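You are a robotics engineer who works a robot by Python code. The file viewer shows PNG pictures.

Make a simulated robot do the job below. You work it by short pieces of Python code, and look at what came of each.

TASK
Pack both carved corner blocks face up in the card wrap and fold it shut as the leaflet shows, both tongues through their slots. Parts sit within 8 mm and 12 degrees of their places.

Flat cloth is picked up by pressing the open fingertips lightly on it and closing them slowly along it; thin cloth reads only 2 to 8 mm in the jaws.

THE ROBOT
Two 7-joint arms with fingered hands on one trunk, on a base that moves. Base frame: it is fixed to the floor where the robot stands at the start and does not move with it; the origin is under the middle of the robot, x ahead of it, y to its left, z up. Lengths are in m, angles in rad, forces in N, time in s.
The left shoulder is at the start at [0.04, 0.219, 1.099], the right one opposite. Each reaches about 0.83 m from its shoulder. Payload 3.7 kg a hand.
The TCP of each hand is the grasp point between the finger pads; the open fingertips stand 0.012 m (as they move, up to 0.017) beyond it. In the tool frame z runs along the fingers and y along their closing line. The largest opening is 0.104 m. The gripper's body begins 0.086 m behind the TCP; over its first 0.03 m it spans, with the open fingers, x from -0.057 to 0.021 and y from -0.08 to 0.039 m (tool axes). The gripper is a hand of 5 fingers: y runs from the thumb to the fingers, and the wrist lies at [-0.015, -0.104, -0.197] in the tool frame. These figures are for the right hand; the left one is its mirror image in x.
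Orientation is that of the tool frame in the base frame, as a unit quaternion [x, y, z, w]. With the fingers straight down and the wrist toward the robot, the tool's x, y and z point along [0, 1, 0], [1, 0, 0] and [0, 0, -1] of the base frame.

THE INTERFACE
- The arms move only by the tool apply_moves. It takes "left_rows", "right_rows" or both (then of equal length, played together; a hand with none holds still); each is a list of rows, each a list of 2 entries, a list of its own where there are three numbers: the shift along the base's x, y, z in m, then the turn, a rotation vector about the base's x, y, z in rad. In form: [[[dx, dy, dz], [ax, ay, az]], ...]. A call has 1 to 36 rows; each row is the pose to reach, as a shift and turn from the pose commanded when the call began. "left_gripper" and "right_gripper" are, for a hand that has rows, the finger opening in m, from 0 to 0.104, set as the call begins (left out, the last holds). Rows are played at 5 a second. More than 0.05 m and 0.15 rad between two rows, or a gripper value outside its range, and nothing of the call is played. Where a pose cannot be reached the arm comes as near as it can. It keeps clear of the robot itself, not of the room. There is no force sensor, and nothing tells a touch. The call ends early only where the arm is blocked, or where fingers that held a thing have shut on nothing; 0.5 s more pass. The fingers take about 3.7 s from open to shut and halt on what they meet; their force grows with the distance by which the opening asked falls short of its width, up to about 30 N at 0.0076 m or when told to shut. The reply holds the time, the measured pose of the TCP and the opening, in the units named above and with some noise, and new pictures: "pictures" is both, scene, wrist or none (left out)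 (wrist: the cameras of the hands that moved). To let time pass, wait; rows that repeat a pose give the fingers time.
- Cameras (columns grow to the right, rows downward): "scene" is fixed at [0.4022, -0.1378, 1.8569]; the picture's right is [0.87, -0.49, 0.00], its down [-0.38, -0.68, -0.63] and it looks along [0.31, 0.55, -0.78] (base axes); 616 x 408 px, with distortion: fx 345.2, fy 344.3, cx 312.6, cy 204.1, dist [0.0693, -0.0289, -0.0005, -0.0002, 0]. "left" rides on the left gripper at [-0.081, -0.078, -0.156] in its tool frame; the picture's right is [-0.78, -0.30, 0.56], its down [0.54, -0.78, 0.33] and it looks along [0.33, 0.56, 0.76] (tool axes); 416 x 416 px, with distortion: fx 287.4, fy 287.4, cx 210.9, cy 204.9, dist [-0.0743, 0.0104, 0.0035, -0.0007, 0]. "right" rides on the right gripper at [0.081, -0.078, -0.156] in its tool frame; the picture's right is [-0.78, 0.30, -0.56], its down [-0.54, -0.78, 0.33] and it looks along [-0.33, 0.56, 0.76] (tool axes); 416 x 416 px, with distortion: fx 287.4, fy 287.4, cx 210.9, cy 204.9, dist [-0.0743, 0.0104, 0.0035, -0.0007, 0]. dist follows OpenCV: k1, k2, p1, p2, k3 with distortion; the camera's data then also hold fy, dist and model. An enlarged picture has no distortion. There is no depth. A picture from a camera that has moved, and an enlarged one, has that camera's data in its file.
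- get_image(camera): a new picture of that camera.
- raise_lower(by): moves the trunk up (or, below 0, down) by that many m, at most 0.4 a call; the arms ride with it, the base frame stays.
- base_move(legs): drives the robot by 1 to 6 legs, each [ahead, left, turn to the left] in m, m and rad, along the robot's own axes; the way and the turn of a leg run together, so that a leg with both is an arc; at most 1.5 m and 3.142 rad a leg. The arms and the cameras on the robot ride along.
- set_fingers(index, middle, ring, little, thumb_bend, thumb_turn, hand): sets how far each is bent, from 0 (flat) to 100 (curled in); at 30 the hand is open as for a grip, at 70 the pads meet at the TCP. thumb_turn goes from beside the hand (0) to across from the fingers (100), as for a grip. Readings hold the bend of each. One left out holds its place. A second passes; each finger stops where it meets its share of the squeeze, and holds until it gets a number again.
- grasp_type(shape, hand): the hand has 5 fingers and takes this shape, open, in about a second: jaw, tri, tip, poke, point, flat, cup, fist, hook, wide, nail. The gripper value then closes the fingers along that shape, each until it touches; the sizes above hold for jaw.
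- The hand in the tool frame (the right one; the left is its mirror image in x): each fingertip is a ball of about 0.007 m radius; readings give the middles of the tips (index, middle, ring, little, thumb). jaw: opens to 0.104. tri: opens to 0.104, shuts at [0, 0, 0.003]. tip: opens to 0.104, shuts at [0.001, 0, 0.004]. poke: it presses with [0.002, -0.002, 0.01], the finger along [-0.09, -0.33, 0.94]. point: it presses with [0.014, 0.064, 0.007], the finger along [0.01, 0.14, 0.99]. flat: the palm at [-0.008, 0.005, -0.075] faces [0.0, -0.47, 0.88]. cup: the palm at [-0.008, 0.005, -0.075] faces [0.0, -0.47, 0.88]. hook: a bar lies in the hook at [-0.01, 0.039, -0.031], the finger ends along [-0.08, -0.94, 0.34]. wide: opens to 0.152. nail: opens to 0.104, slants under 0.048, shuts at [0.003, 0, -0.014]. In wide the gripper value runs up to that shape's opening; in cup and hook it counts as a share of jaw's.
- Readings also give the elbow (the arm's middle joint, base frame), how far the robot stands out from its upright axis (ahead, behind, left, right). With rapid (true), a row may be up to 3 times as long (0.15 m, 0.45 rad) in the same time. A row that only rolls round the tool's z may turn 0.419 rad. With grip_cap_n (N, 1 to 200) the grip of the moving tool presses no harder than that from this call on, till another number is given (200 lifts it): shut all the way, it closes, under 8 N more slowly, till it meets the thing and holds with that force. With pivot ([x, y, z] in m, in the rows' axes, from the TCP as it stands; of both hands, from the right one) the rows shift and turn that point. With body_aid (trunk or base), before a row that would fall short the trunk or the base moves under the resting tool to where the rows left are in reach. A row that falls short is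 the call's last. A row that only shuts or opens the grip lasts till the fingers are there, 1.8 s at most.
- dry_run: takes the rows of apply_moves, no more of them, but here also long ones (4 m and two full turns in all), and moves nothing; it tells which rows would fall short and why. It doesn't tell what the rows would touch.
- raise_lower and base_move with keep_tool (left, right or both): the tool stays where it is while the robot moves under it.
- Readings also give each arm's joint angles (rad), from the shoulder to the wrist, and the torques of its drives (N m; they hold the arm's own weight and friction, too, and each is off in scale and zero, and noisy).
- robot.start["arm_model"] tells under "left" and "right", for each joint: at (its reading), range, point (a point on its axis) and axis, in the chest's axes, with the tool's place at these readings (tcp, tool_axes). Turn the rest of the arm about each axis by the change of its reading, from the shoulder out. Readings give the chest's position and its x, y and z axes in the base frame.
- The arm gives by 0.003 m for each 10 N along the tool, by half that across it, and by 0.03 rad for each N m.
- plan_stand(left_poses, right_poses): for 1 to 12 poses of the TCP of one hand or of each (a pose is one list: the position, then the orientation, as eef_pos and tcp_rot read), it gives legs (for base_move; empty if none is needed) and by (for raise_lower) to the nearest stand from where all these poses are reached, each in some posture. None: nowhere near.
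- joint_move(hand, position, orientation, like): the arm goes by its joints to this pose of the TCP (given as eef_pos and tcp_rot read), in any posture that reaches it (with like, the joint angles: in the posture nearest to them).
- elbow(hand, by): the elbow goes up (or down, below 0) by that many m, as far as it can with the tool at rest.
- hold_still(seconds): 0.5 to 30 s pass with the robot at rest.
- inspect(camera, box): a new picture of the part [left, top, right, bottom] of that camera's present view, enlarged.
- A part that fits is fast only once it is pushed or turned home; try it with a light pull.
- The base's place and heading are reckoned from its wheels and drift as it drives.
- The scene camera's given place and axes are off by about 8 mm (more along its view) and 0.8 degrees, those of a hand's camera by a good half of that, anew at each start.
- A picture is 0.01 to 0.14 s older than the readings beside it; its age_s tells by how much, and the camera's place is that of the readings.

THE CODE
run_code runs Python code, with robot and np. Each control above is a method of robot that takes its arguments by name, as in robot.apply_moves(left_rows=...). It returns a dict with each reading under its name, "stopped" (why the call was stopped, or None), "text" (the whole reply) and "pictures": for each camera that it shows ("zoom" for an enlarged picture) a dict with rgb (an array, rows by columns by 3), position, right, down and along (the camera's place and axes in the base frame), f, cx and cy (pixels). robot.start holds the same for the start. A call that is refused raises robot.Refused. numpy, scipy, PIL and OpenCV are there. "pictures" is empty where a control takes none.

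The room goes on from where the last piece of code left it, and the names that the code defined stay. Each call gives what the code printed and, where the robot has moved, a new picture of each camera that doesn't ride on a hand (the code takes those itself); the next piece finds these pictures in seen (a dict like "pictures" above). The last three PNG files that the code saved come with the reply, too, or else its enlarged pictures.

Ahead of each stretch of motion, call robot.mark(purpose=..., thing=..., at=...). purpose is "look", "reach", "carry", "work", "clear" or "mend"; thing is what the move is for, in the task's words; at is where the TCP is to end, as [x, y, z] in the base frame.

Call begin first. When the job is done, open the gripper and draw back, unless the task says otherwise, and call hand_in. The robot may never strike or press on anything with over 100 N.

Request:
begin()

```text
The code runs in /workdir/runs/start0.
t: 0.0
left_eef_pos: [0.3742, 0.4648, 1.062]
left_tcp_rot: [0.707, 0.707, -0.002, 0.001]
left_width: 0.1033
left_shape: jaw
left_bend: [30.0, 30.0, 30.0, 30.0, 30.0, 97.0]
left_fingertips: [[-0.0058, 0.0581, 0.0026], [0.0105, 0.0589, 0.0048], [0.0283, 0.0598, -0.0002], [0.0423, 0.0574, -0.019], [-0.0003, -0.0587, 0.0012]]
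left_joint angles: [0.003, 1.428, 0.709, 1.929, 1.485, -1.669, 0.264]
left_joint torques: [4.31, 13.68, 6.45, 0.06, -0.23, 0.91, 0.05]
left_elbow: [0.0549, 0.5346, 1.0665]
right_eef_pos: [0.4265, 0.0125, 1.0768]
right_tcp_rot: [0.708, 0.707, -0.001, -0.001]
right_width: 0.1036
right_shape: jaw
right_bend: [30.0, 30.0, 30.0, 30.0, 30.0, 97.0]
right_fingertips: [[0.0067, 0.0585, 0.0028], [-0.011, 0.0579, 0.0041], [-0.028, 0.0593, 0.0003], [-0.0431, 0.0566, -0.0188], [-0.0001, -0.059, 0.0018]]
right_joint angles: [1.705, 0.216, -1.107, 1.876, 1.154, -2.011, 1.445]
right_joint torques: [14.15, -0.83, 6.7, -1.56, -0.82, 0.12, 0.03]
right_elbow: [0.3506, -0.271, 1.1501]
trunk travel left (down, up): [-0.336, 0.135]
robot x, y, heading: [0.0029, 0.0018, 0.001]
stands out: [0.502, 0.381, 0.599, 0.332]
chest position: [0.0013, 0.0021, 1.098]
chest axes: [[1.0, 0.0, -0.0011], [0.0, 1.0, -0.0021], [0.0011, 0.0021, 1.0]]
at 0 s; pictures: scene
```

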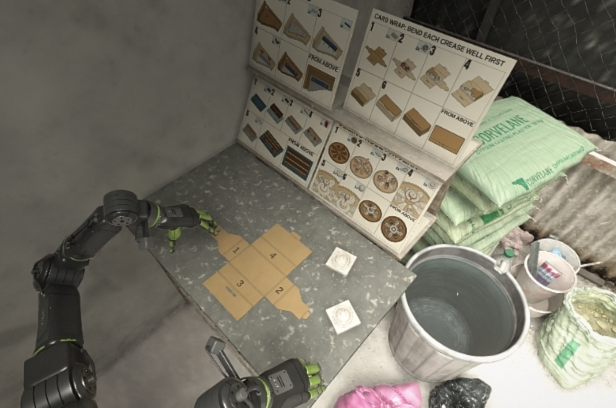

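```python
from PIL import Image
import cv2
def save(p,name,scale=1):
    im=Image.fromarray(p['rgb'] if isinstance(p,dict) else p)
    if scale!=1: im=im.resize((int(im.width*scale),int(im.height*scale)),Image.LANCZOS)
    im.save(name)
z1=robot.inspect(camera='scene',box=[335,0,525,175])['pictures']['zoom']
print(z1['rgb'].shape,{k:v for k,v in z1.items() if k!='rgb'})
save(z1,'leaf.png')
z2=robot.inspect(camera='scene',box=[190,205,380,345])['pictures']['zoom']
save(z2,'work.png')
print(robot.start.keys())
print(robot.start['arm_model'])
```

```text
(411, 616, 3) {'position': array([ 0.4022, -0.1378,  1.8569]), 'right': array([ 0.8695, -0.4939,  0.    ]), 'down': array([-0.3837, -0.6755, -0.6296]), 'along': array([ 0.311 ,  0.5474, -0.7769]), 'f': 824.7, 'cx': 33.3, 'cy': 478.7, 'age_s': 0.038}
dict_keys(['stopped', 'text', 't', 'left_eef_pos', 'left_tcp_rot', 'left_width', 'left_shape', 'left_bend', 'left_fingertips', 'left_joint angles', 'left_joint torques', 'left_elbow', 'right_eef_pos', 'right_tcp_rot', 'right_width', 'right_shape', 'right_bend', 'right_fingertips', 'right_joint angles', 'right_joint torques', 'right_elbow', 'trunk travel left (down, up)', 'robot x, y, heading', 'stands out', 'chest position', 'chest axes', 'pictures', 'arm_model'])
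{'left': {'at': [0.00367, 1.4282, 0.70825, 1.92841, 1.48458, -1.66766, 0.26285], 'range': [[-1.15192, 2.96706], [-0.40143, 2.56563], [-2.56563, 2.56563], [0.03491, 2.51327], [-2.86234, 2.86234], [-2.00713, 2.00713], [-3.00197, 3.00197]], 'point': [[0.0388, 0.1483, 0.0009], [0.0388, 0.2168, 0.0011], [0.0389, 0.311, -0.0122], [0.0542, 0.5327, -0.0304], [0.1258, 0.5274, 0.033], [0.2669, 0.4754, 0.1635], [0.3, 0.4755, 0.1196]], 'axis': [[0.0, -1.0, -0.0021], [1.0, 0.0, 0.0046], [-0.0007, -0.9901, 0.14], [0.654, -0.1064, -0.749], [-0.7084, 0.2612, -0.6557], [-0.2081, -0.965, -0.1596], [-0.6027, -0.002, 0.798]], 'slides': [False, False, False, False, False, False, False], 'tcp': [0.3715, 0.4609, -0.0336], 'tool_axes': [[0.0008, 1.0, 0.0031], [1.0, -0.0008, 0.0011], [0.0011, 0.0031, -1.0]]}, 'right': {'at': [1.70466, 0.21712, -1.10636, 1.87588, 1.15279, -2.00992, 1.44566], 'range': [[-1.15192, 2.96706], [-0.40143, 2.56563], [-2.56563, 2.56563], [0.03491, 2.51327], [-2.86234, 2.86234], [-2.00713, 2.00713], [-3.00197, 3.00197]], 'point': [[0.0388, -0.153, 0.0003], [0.0388, -0.2215, 0.0002], [0.1309, -0.242, 0.0126], [0.3484, -0.2724, 0.0511], [0.352, -0.1873, 0.0949], [0.319, -0.0088, 0.1767], [0.3521, -0.0086, 0.1328]], 'axis': [[0.0, -1.0, -0.0021], [0.1346, 0.0021, -0.9909], [0.9677, -0.2156, 0.131], [-0.2159, -0.4393, 0.872], [-0.1662, 0.8966, 0.4105], [0.7917, -0.1268, 0.5976], [0.6027, 0.0029, -0.7979]], 'slides': [False, False, False, False, False, False, False], 'tcp': [0.4236, 0.0069, -0.0204], 'tool_axes': [[-0.0001, 1.0, 0.0036], [1.0, 0.0001, 0.0011], [0.0011, 0.0036, -1.0]]}}
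at 0 s; pictures: leaf.png, work.png
```

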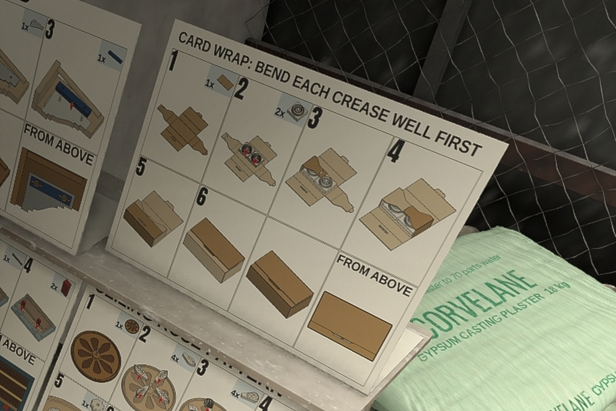

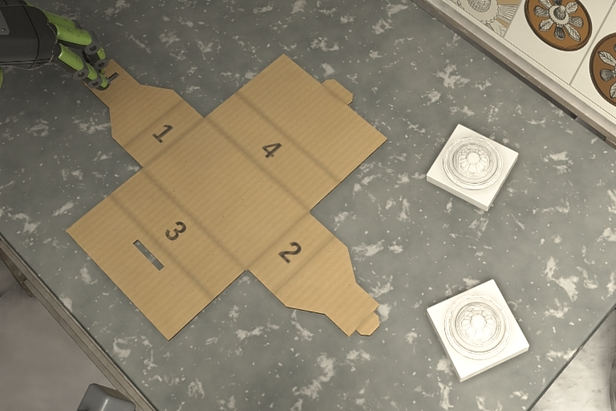

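```python
def zoom(box,name,cam='scene',scale=1.6):
    z=robot.inspect(camera=cam,box=box)['pictures']['zoom']
    save(z,name,scale); return z
zoom([358,30,428,85],'a.png',scale=2)
zoom([415,52,500,112],'b.png',scale=2)
zoom([342,75,422,135],'c.png',scale=2)
```

```text
at 0 s; pictures: a.png, b.png, c.png
```

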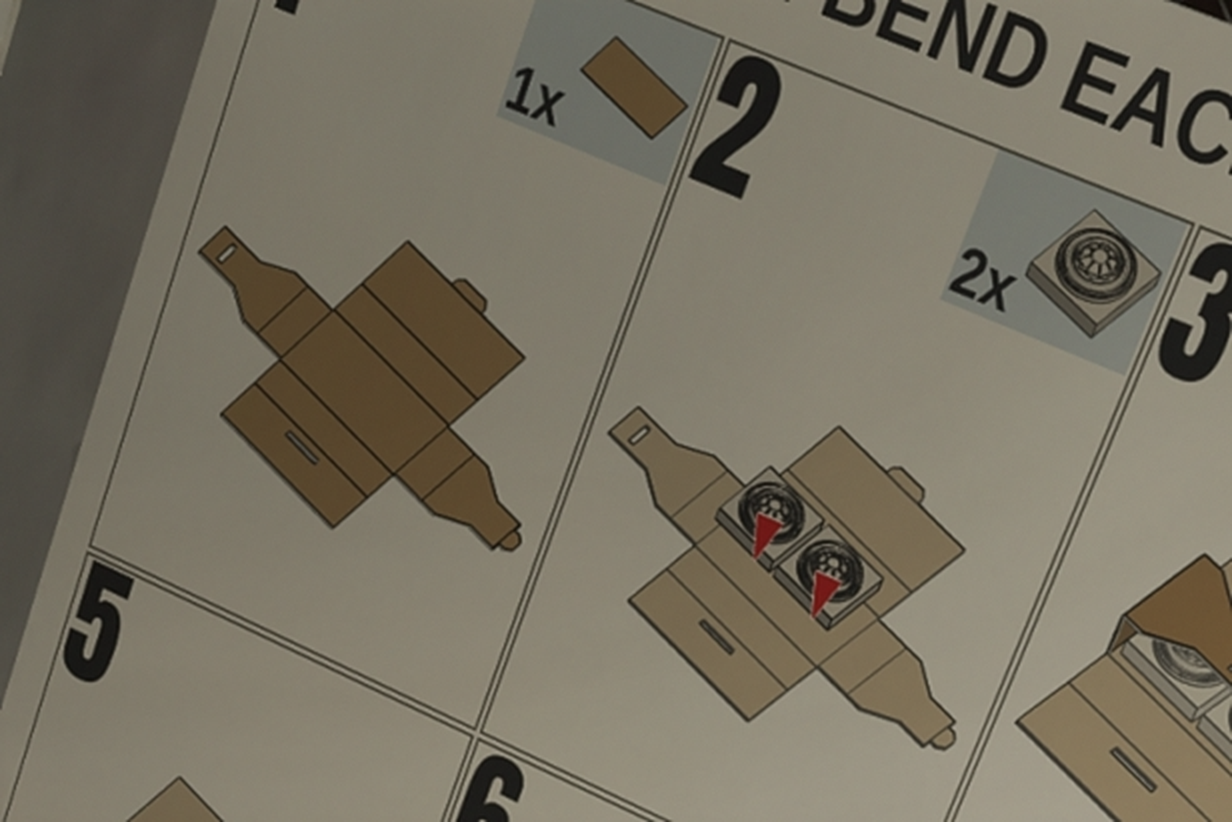

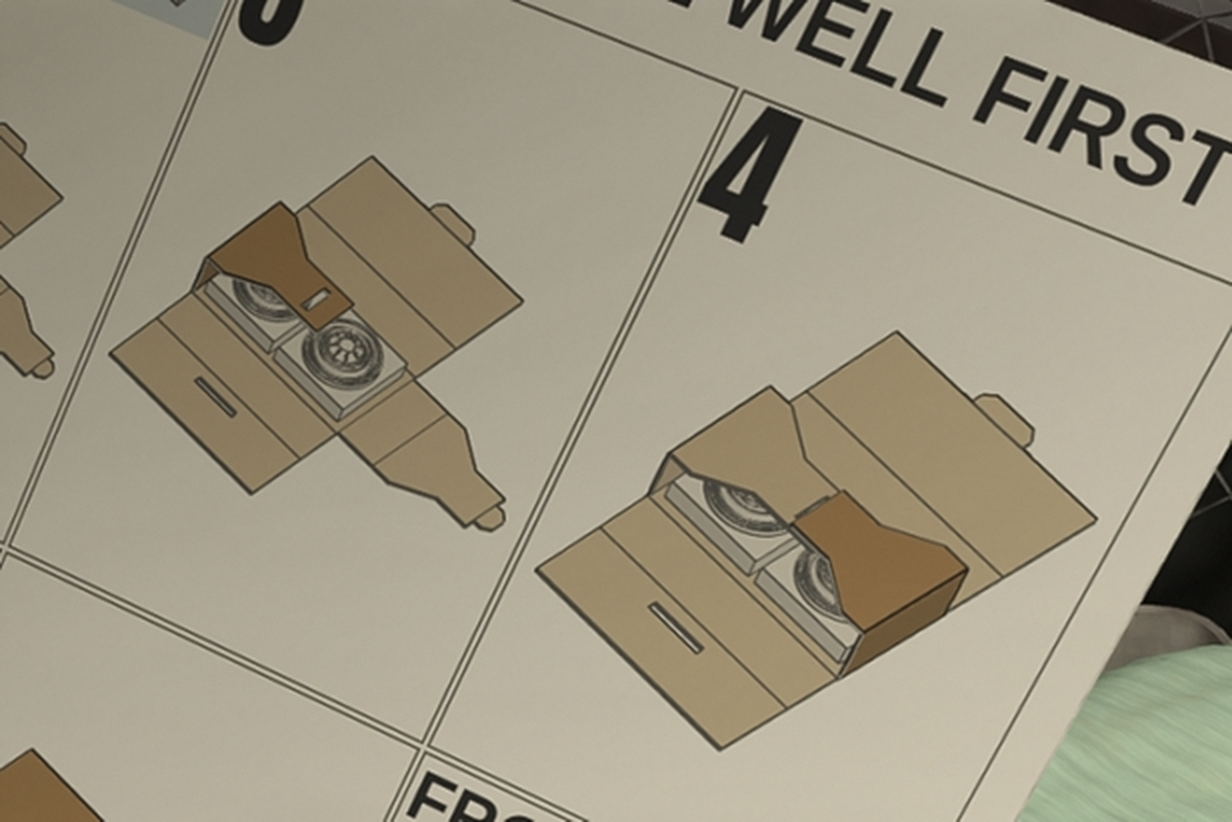

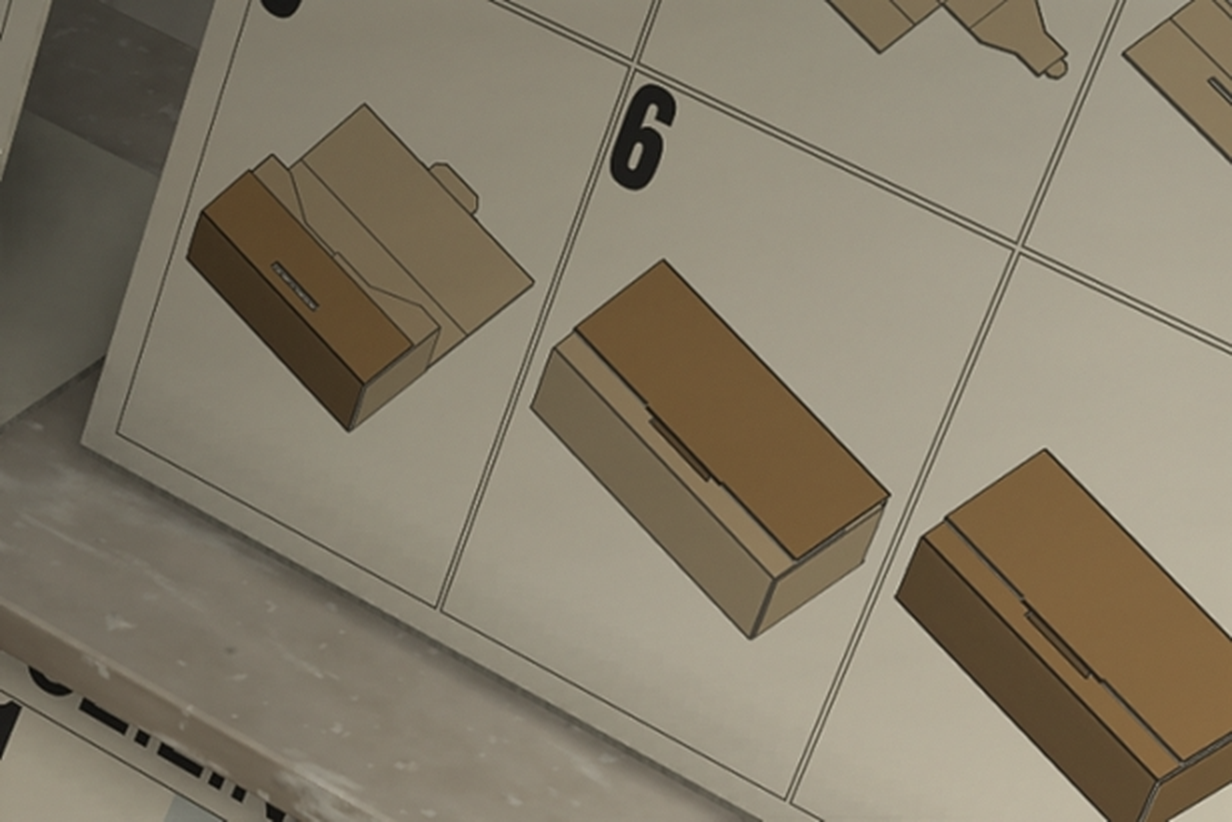

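```python
zoom([405,100,480,160],'a.png',scale=2)
L0=robot.get_image(camera='left')['pictures']['left']; save(L0,'b.png',2)
R0=robot.get_image(camera='right')['pictures']['right']; save(R0,'c.png',2)
print({k:v for k,v in L0.items() if k!='rgb'})
print({k:v for k,v in R0.items() if k!='rgb'})
```

```text
{'position': array([0.2952, 0.3853, 1.2173]), 'right': array([-0.2968, -0.7764, -0.5559]), 'down': array([-0.7768,  0.5349, -0.3324]), 'along': array([ 0.5555,  0.3332, -0.7619]), 'f': 287.4, 'cx': 210.9, 'cy': 204.9, 'fy': 287.4, 'dist': array([-0.0743,  0.0104,  0.0035, -0.0007,  0.    ]), 'model': 'radial', 'age_s': 0.035}
{'position': array([0.3485, 0.0924, 1.2313]), 'right': array([ 0.2952, -0.7762,  0.557 ]), 'down': array([-0.7758, -0.535 , -0.3344]), 'along': array([ 0.5577, -0.3334, -0.7602]), 'f': 287.4, 'cx': 210.9, 'cy': 204.9, 'fy': 287.4, 'dist': array([-0.0743,  0.0104,  0.0035, -0.0007,  0.    ]), 'model': 'radial', 'age_s': 0.023}
at 0 s; pictures: a.png, b.png, c.png
```

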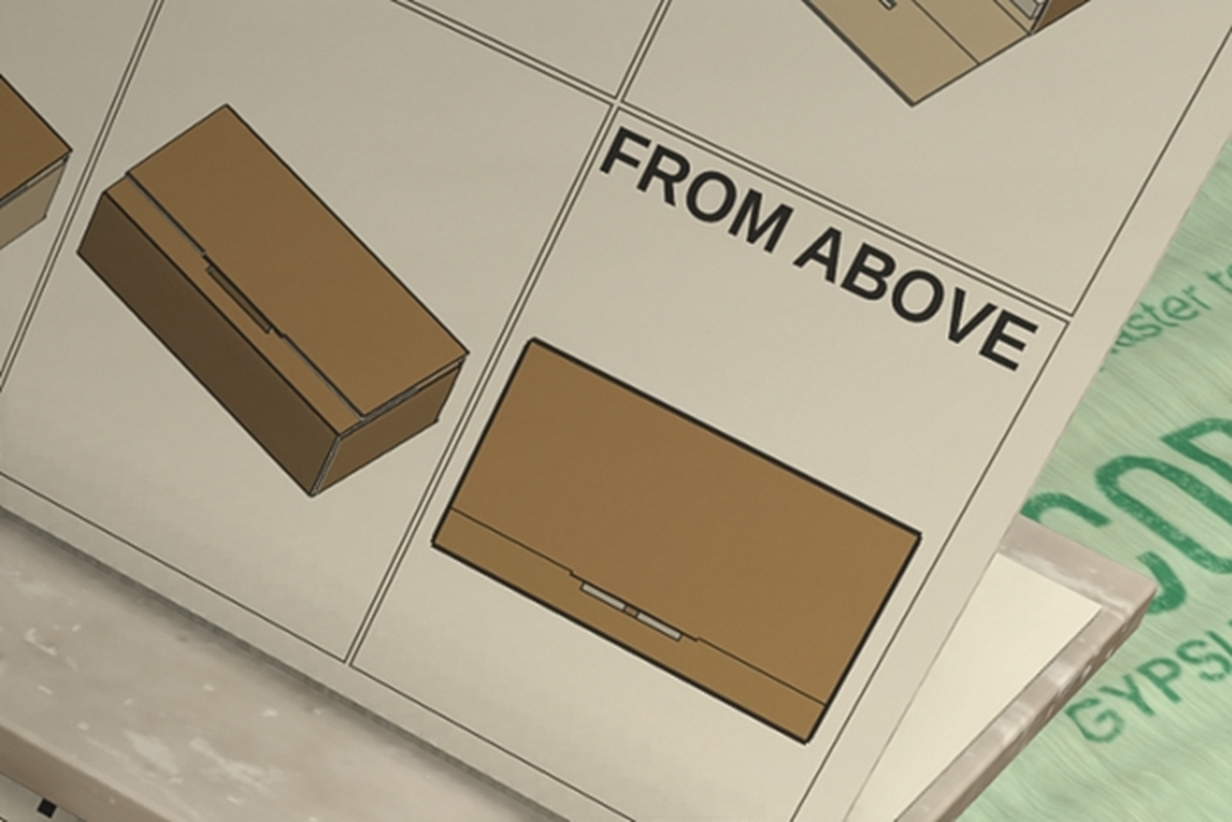

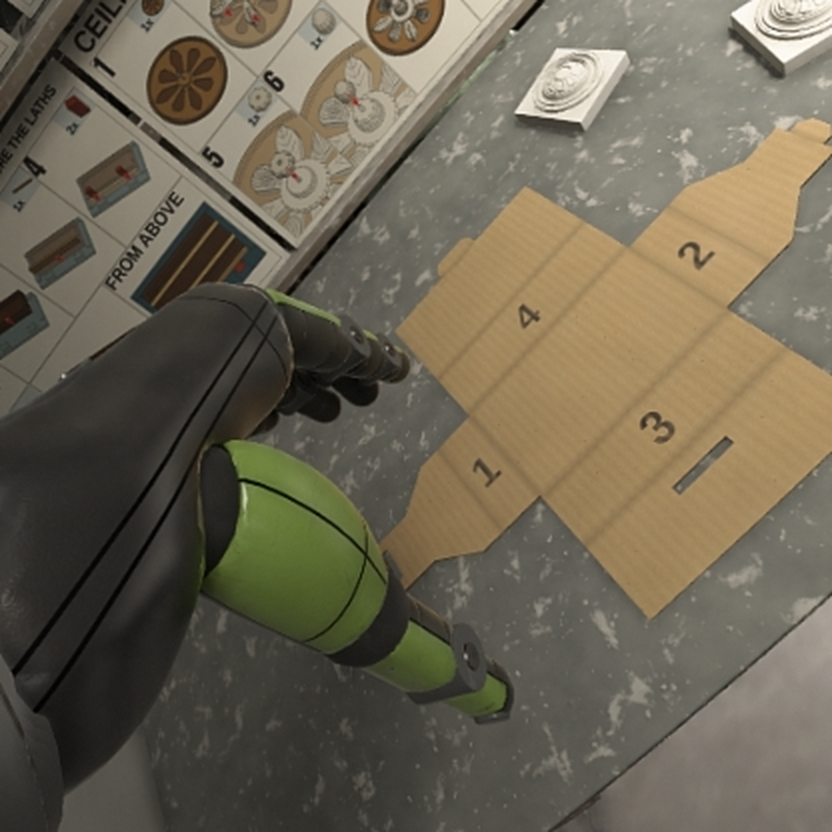

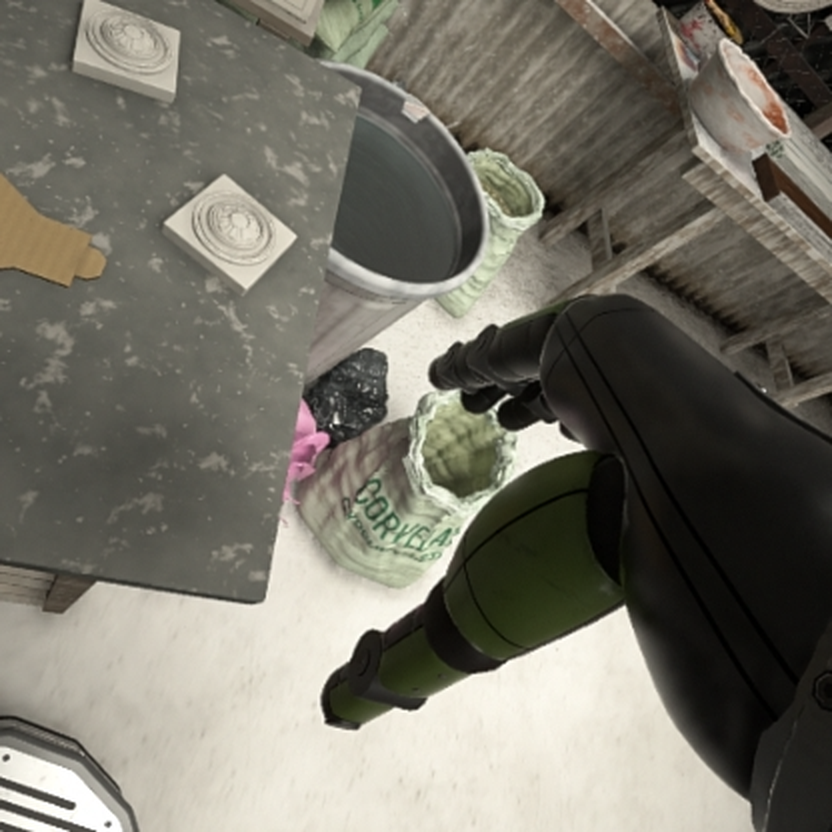

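```python
from scipy.spatial.transform import Rotation as Rot
from scipy.optimize import least_squares
def ray(p,u,v):
    f=p['f']; fy=p.get('fy',f)
    if 'dist' in p and p['dist'] is not None:
        K=np.array([[f,0,p['cx']],[0,fy,p['cy']],[0,0,1.]])
        x,y=cv2.undistortPoints(np.array([[[u,v]]],float),K,np.array(p['dist'],float))[0,0]
    else:
        x=(u-p['cx'])/f; y=(v-p['cy'])/fy
    d=np.array(p['right'])*x+np.array(p['down'])*y+np.array(p['along'])
    return np.array(p['position'],float),d/np.linalg.norm(d)
def proj(p,X):
    X=np.atleast_2d(X)-p['position']
    c=np.stack([X@p['right'],X@p['down'],X@p['along']],1)
    f=p['f']; fy=p.get('fy',f)
    K=np.array([[f,0,p['cx']],[0,fy,p['cy']],[0,0,1.]])
    d=np.array(p['dist'],float) if p.get('dist') is not None else np.zeros(5)
    return cv2.projectPoints(c,np.zeros(3),np.zeros(3),K,d)[0][:,0]
def onz(p,u,v,z):
    o,d=ray(p,u,v); return o+d*(z-o[2])/d[2]
def tri(obs):
    A=np.zeros((3,3));b=np.zeros(3);rs=[]
    for p,u,v in obs:
        o,d=ray(p,u,v);M=np.eye(3)-np.outer(d,d);A+=M;b+=M@o;rs.append((o,M))
    X=np.linalg.solve(A,b)
    return X,[round(float(np.linalg.norm(M@(X-o))),4) for o,M in rs]
np.set_printoptions(precision=4,suppress=True,linewidth=160)
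S0=robot.start['pictures']['scene']
ZS1=zoom([195,215,320,328],'a.png',scale=2)
ZS2=zoom([295,240,375,340],'b.png',scale=2)
ZL1=zoom([180,60,416,316],'c.png',cam='left',scale=2.5)
for z in (ZS1,ZS2,ZL1): print(z['rgb'].shape,{k:v for k,v in z.items() if k!='rgb'})
```

```text
(411, 616, 3) {'position': array([ 0.4022, -0.1378,  1.8569]), 'right': array([ 0.8695, -0.4939,  0.    ]), 'down': array([-0.3837, -0.6755, -0.6296]), 'along': array([ 0.311 ,  0.5474, -0.7769]), 'f': 1261.7, 'cx': 507.6, 'cy': -39.8, 'age_s': 0.038}
(411, 616, 3) {'position': array([ 0.4022, -0.1378,  1.8569]), 'right': array([ 0.8695, -0.4939,  0.    ]), 'down': array([-0.3837, -0.6755, -0.6296]), 'along': array([ 0.311 ,  0.5474, -0.7769]), 'f': 1431.2, 'cx': 215.3, 'cy': -149.0, 'age_s': 0.038}
(416, 416, 3) {'position': array([0.2952, 0.3853, 1.2173]), 'right': array([-0.2968, -0.7764, -0.5559]), 'down': array([-0.7768,  0.5349, -0.3324]), 'along': array([ 0.5555,  0.3332, -0.7619]), 'f': 441.0, 'cx': 64.3, 'cy': 238.2, 'age_s': 0.035}
at 0 s; pictures: a.png, b.png, c.png
```

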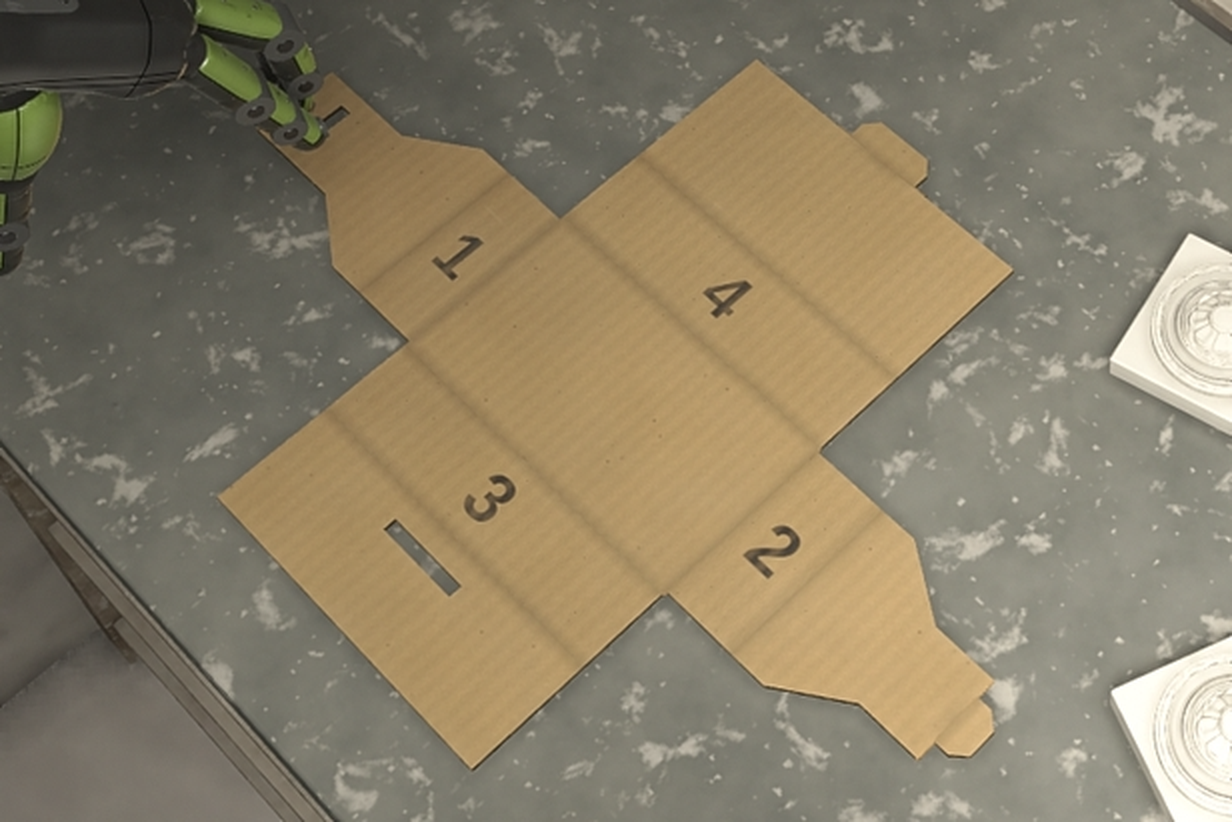

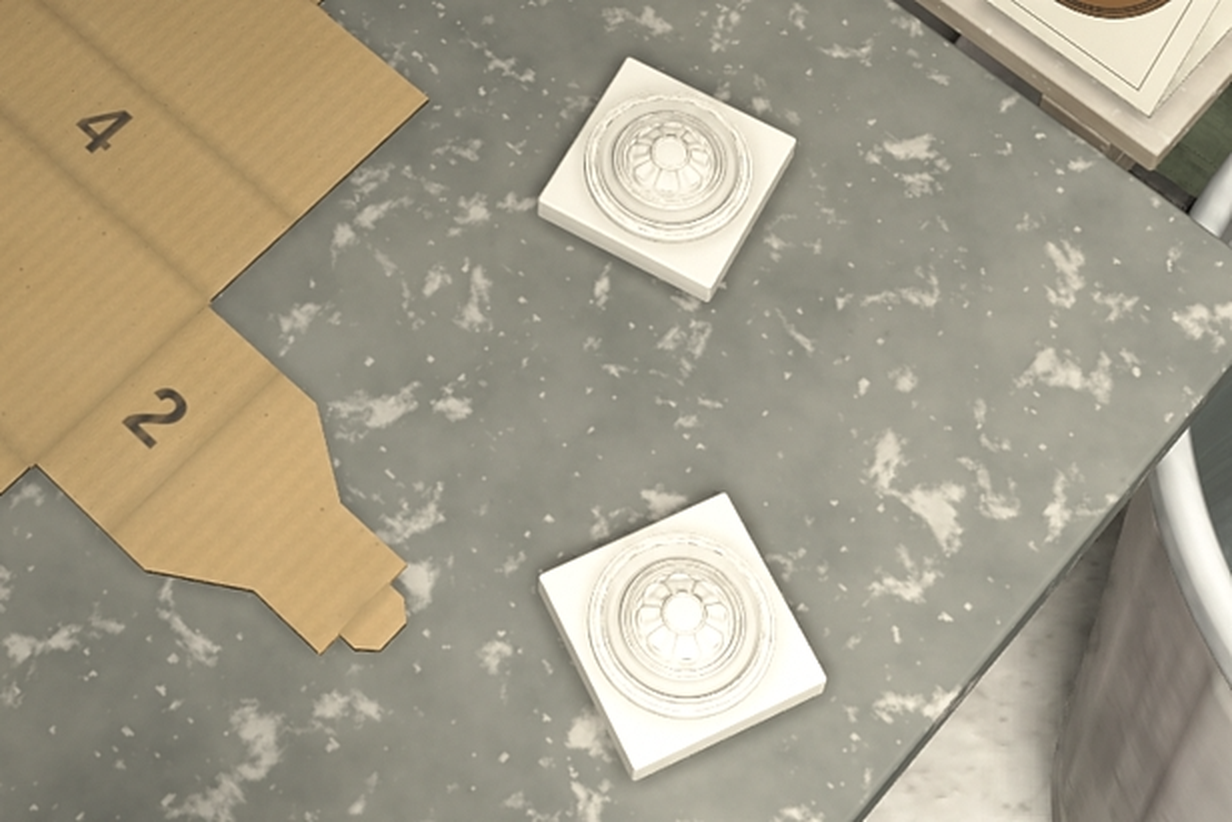

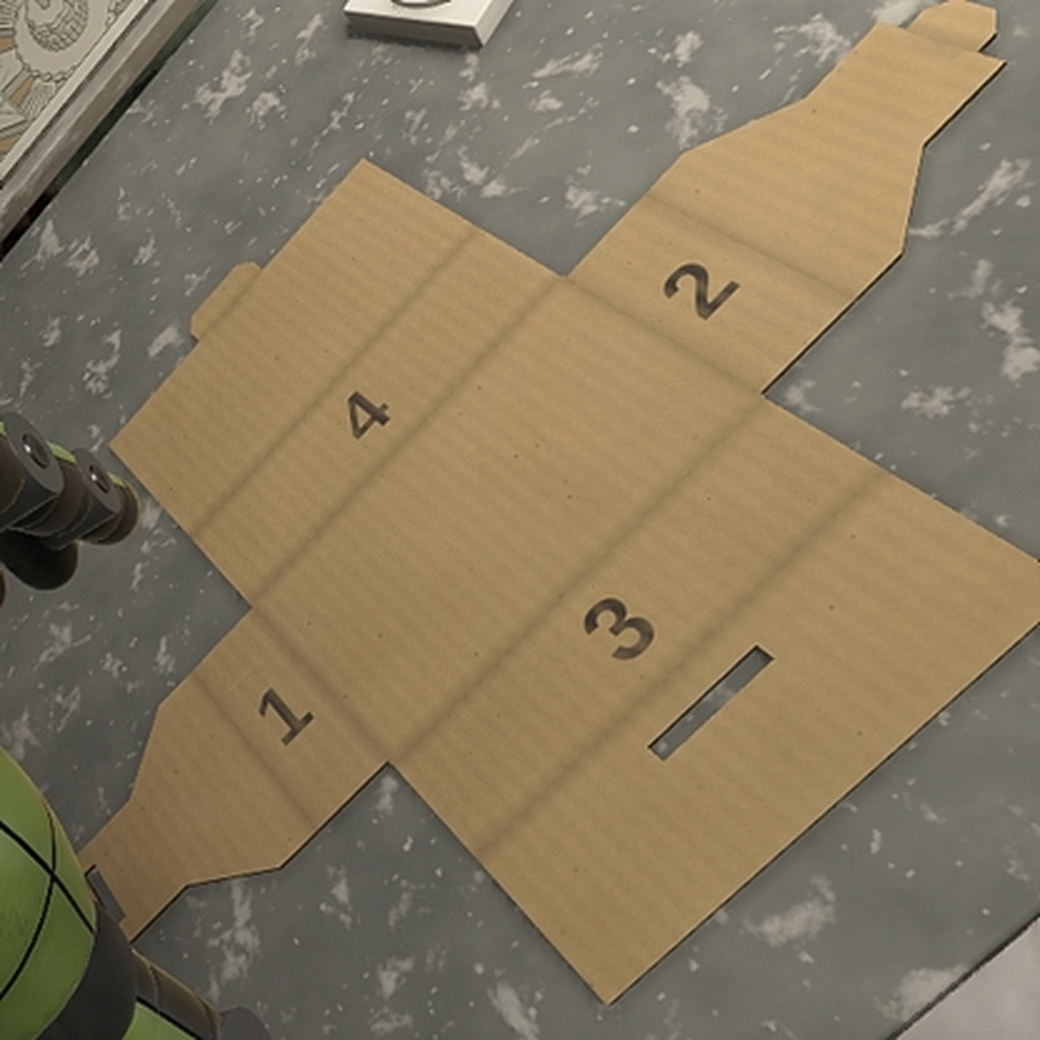

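```python
def px(u,v,s): return ((u+0.5)/s-0.5,(v+0.5)/s-0.5)
pairs={ 'f4a':((757,60),(362,159)) }
S={'f4_far_left':(757,60),'f4_far_right':(1013,270),'b14':(562,217),'b42':(820,451),'b23':(666,594),'b31':(408,342),'f3_left':(219,497),'f3_right':(472,767),
   'f2_sh_far':(916,543),'f2_nk_far':(936,626),'f2_end_far':(993,681),'f2_end_near':(919,758),'f2_nk_near':(859,703),'f2_sh_near':(765,685),
   'f1_sh_far':(484,149),'f1_nk_far':(402,135),'f1_sh_near':(333,266),'f1_nk_near':(326,194)}
Lp={'f4_far_left':(110,443),'f4_far_right':(362,159),'b14':(252,609),'b42':(566,277),'b23':(762,394),'b31':(387,762),'f3_left':(610,1003),
   'f2_sh_far':(682,156),'f2_nk_far':(807,97),'f2_end_far':(879,22),'f2_end_near':(1005,61),'f2_nk_near':(923,146),'f2_sh_near':(902,252),
   'f1_sh_far':(158,708),'f1_nk_far':(130,797),'f1_sh_near':(280,867),'f1_nk_near':(186,885)}
for k in Lp:
    X,e=tri([(ZS1,*px(*S[k],2)),(ZL1,*px(*Lp[k],2.5))]); print(k,X,e)
ZR1=zoom([0,0,170,170],'a.png',cam='right',scale=2.5)
ZL2=zoom([245,0,416,130],'b.png',cam='left',scale=2.5)
```

```text
f4_far_left [0.6452 0.5411 0.8655] [0.0052, 0.0052]
f4_far_right [0.6943 0.3796 0.8625] [0.0058, 0.0058]
b14 [0.5286 0.5105 0.8597] [0.0042, 0.0042]
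b42 [0.577  0.3446 0.8593] [0.0055, 0.0055]
b23 [0.4918 0.3201 0.8573] [0.0045, 0.0045]
b31 [0.443  0.4855 0.8602] [0.0025, 0.0025]
f3_left [0.3449 0.4553 0.8605] [0.0023, 0.0023]
f2_sh_far [0.5937 0.2879 0.8567] [0.005, 0.005]
f2_nk_far [0.5816 0.2493 0.8599] [0.0064, 0.0064]
f2_end_far [0.5908 0.2177 0.8588] [0.0062, 0.0062]
f2_end_near [0.5491 0.2051 0.8577] [0.0065, 0.0065]
f2_nk_near [0.5391 0.2375 0.8574] [0.006, 0.006]
f2_sh_near [0.5095 0.2636 0.8574] [0.0055, 0.0055]
f1_sh_far [0.5122 0.564  0.8605] [0.0033, 0.0033]
f1_nk_far [0.4809 0.5858 0.8668] [0.0034, 0.0034]
f1_sh_near [0.4275 0.5371 0.8634] [0.0027, 0.0027]
f1_nk_near [0.4385 0.5751 0.864 ] [0.0026, 0.0026]
at 0 s; pictures: a.png, b.png
```

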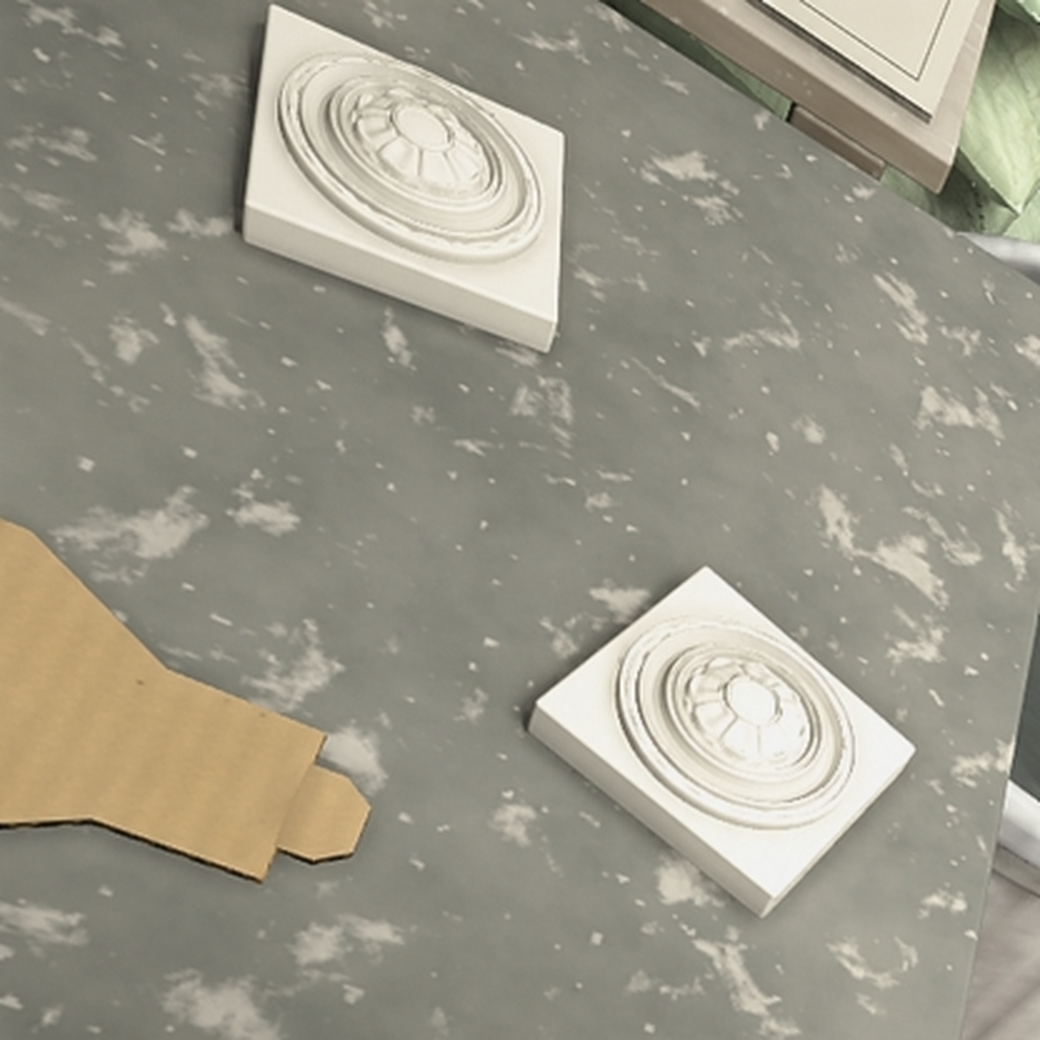

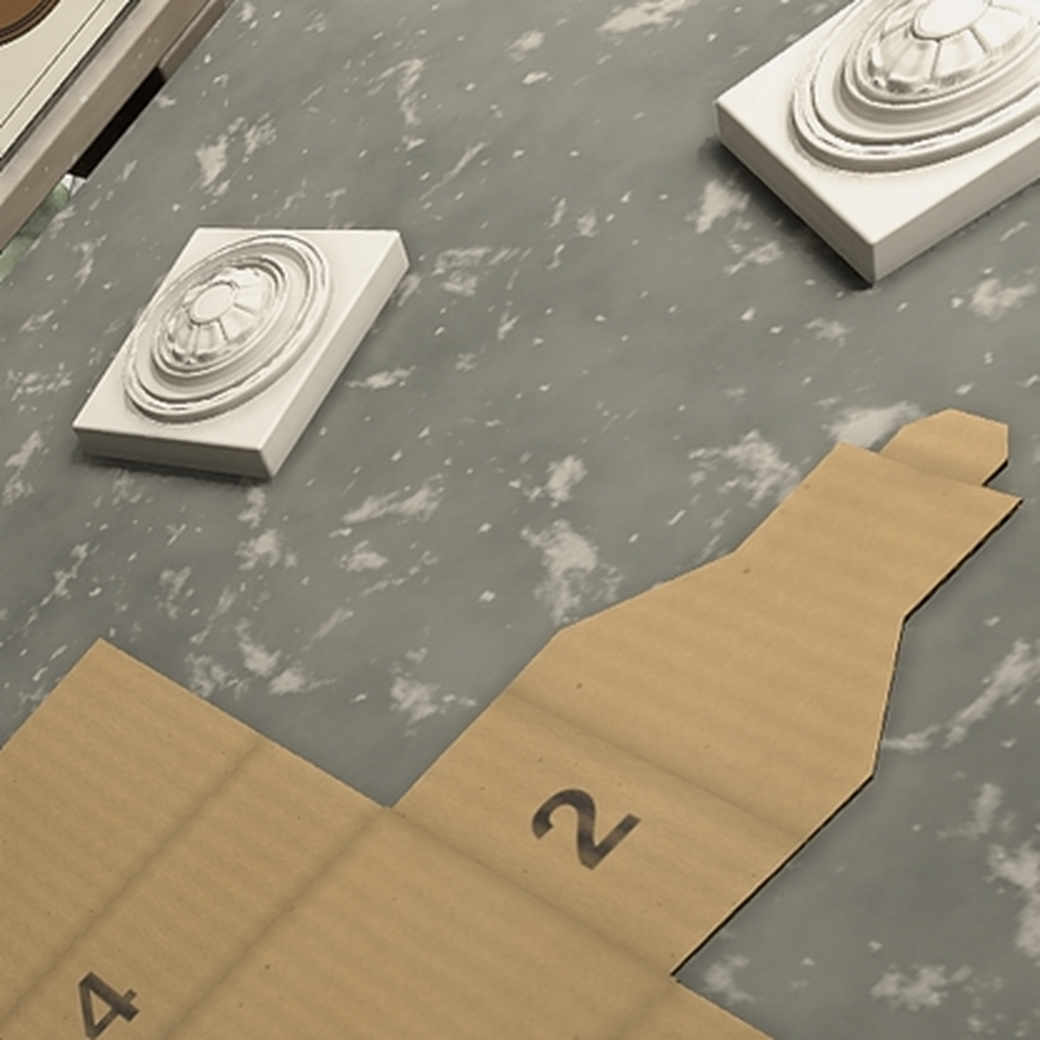

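```python
def ortho(p,x0,x1,y0,y1,z,res=0.0005):
    # picture: up = +x, left = +y
    xs=np.arange(x1,x0,-res); ys=np.arange(y1,y0,-res)
    XX,YY=np.meshgrid(xs,ys,indexing='ij')
    P=np.stack([XX,YY,np.full_like(XX,z)],-1).reshape(-1,3)
    uv=projf(p,P).reshape(len(xs),len(ys),2).astype(np.float32)
    im=cv2.remap(p['rgb'],uv[...,0],uv[...,1],cv2.INTER_CUBIC,borderValue=0)
    return im,uv,P.reshape(len(xs),len(ys),3)
def projf(p,X):
    X=np.atleast_2d(X)-p['position']
    zc=X@p['along']; x=X@p['right']/zc; y=X@p['down']/zc
    if p.get('dist') is not None:
        k1,k2,p1,p2,k3=p['dist']; r2=x*x+y*y; g=1+k1*r2+k2*r2*r2+k3*r2**3
        x,y=x*g+2*p1*x*y+p2*(r2+2*x*x), y*g+p1*(r2+2*y*y)+2*p2*x*y
    uv=np.stack([p['f']*x+p['cx'],p.get('fy',p['f'])*y+p['cy']],1)
    uv[zc<=0]=-1e4
    return uv
ZS3=robot.inspect(camera='scene',box=[170,170,420,400])['pictures']['zoom']
ZR2=robot.inspect(camera='right',box=[0,120,180,300])['pictures']['zoom']
ZL3=robot.inspect(camera='left',box=[200,200,416,416])['pictures']['zoom']
ZS4=robot.inspect(camera='scene',box=[230,300,360,400])['pictures']['zoom']
o1,_,_=ortho(ZS3,0.25,0.9,0.0,0.75,0.858,0.0007)
save(o1,'a.png')
o2,_,_=ortho(L0,0.25,0.9,0.0,0.75,0.858,0.0007)
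o3,_,_=ortho(R0,0.25,0.9,0.0,0.75,0.858,0.0007)
save(o2,'b.png');save(o3,'c.png')
```

```text
at 0 s; pictures: a.png, b.png, c.png
```

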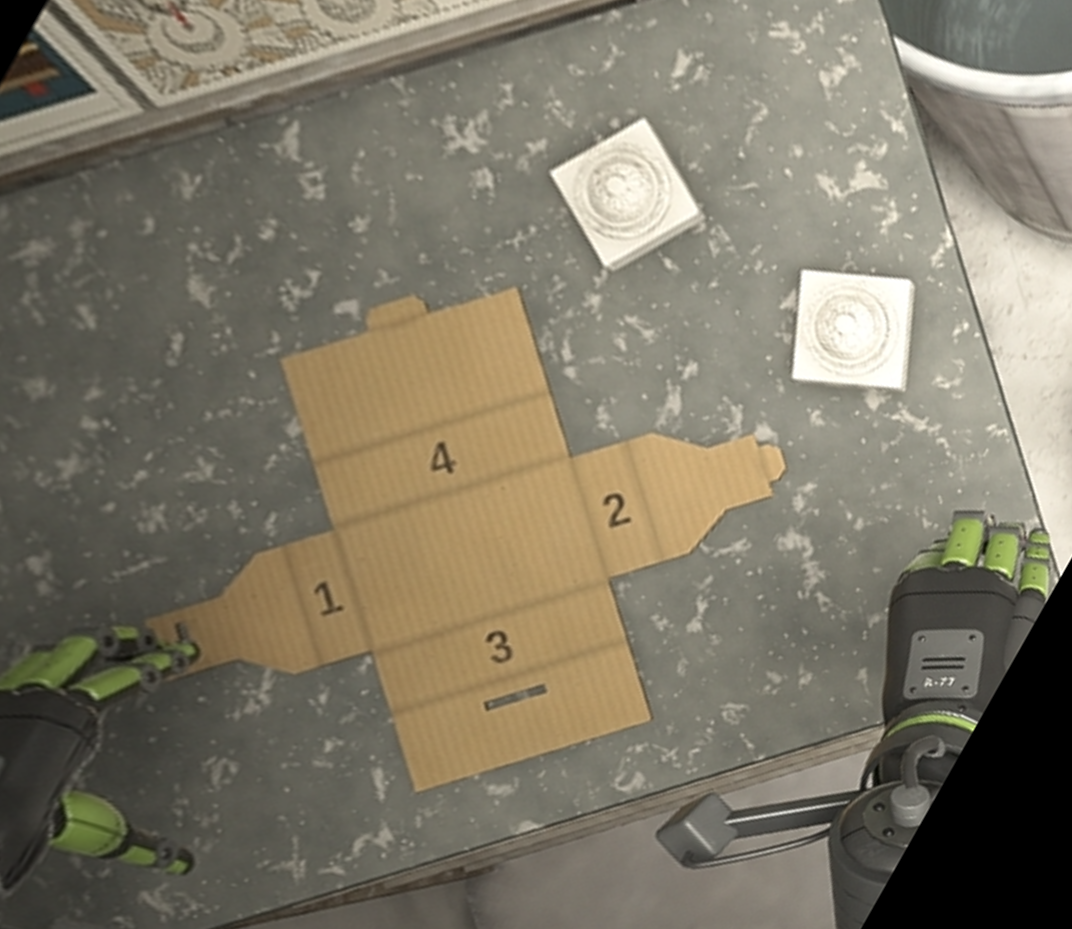

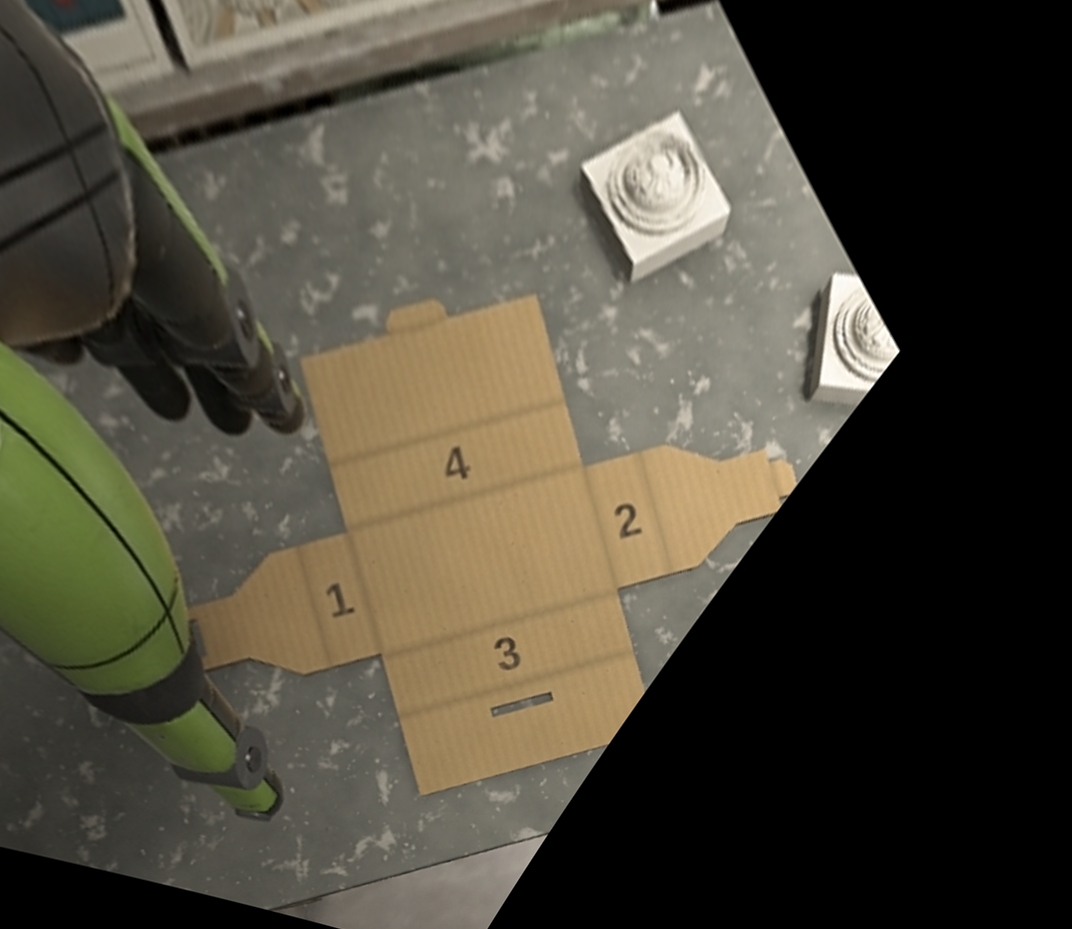

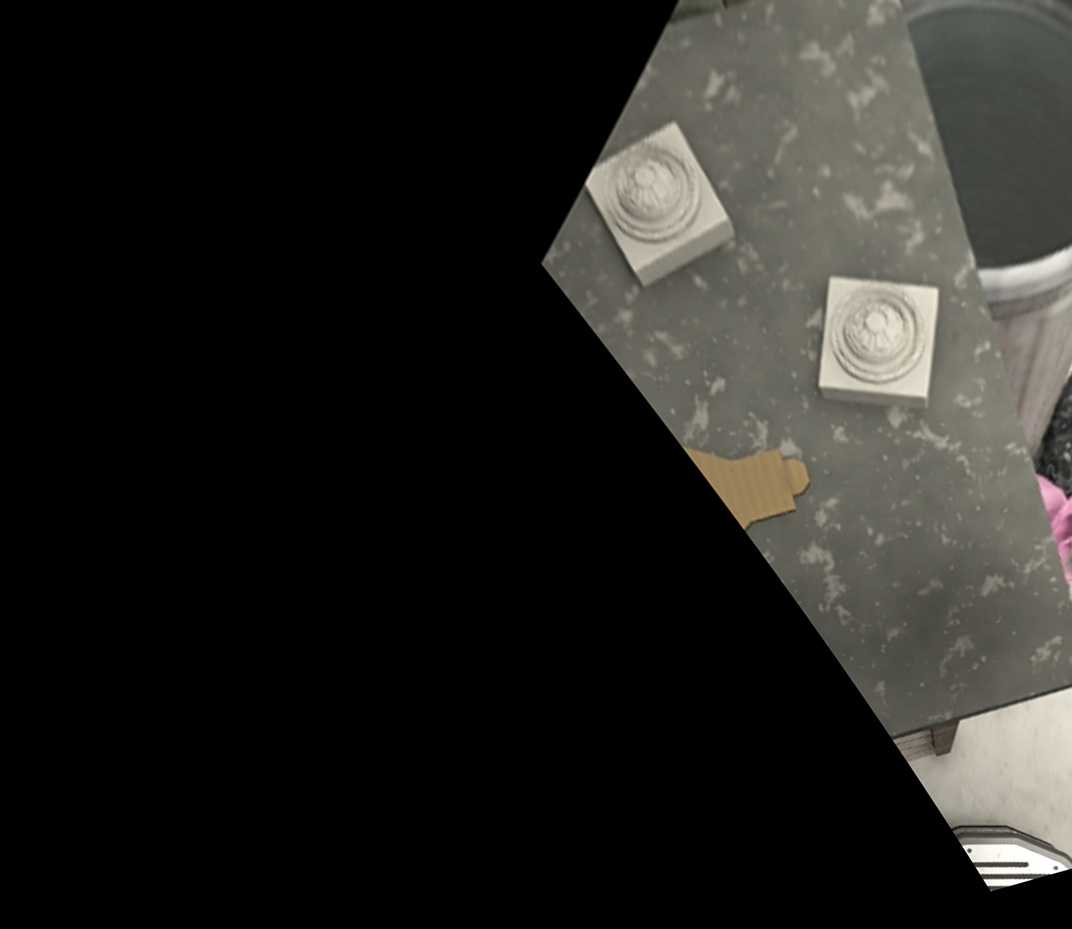

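```python
tiles=[]
for top in range(150,400,55):
    for left in range(130,420,85):
        b=[left,top,min(left+105,616),min(top+70,408)]
        tiles.append(robot.inspect(camera='scene',box=b)['pictures']['zoom'])
print(len(tiles),tiles[0]['f'])
X0,X1,Y0,Y1=0.18,0.95,-0.05,0.85; RES=0.0004; ZM=0.858
acc=None
for t in tiles:
    im,uv,P=ortho(t,X0,X1,Y0,Y1,ZM,RES)
    h,w=t['rgb'].shape[:2]
    wt=np.clip(np.minimum(np.minimum(uv[...,0]-2,w-3-uv[...,0]),np.minimum(uv[...,1]-2,h-3-uv[...,1])),0,60)
    if acc is None: acc=np.zeros(im.shape); W=np.zeros(im.shape[:2])
    acc+=im*wt[...,None]; W+=wt
MAP=(acc/np.maximum(W,1e-6)[...,None]).astype(np.uint8)
print(MAP.shape)
save(MAP,'a.png',0.6)
HZ={'left':[],'right':[]}
for cam in HZ:
    for b in ([0,0,220,220],[196,0,416,220],[0,196,220,416],[196,196,416,416]):
        HZ[cam].append(robot.inspect(camera=cam,box=b)['pictures']['zoom'])
```

```text
20 2029.8
(1925, 2250, 3)
at 0 s; pictures: a.png
```

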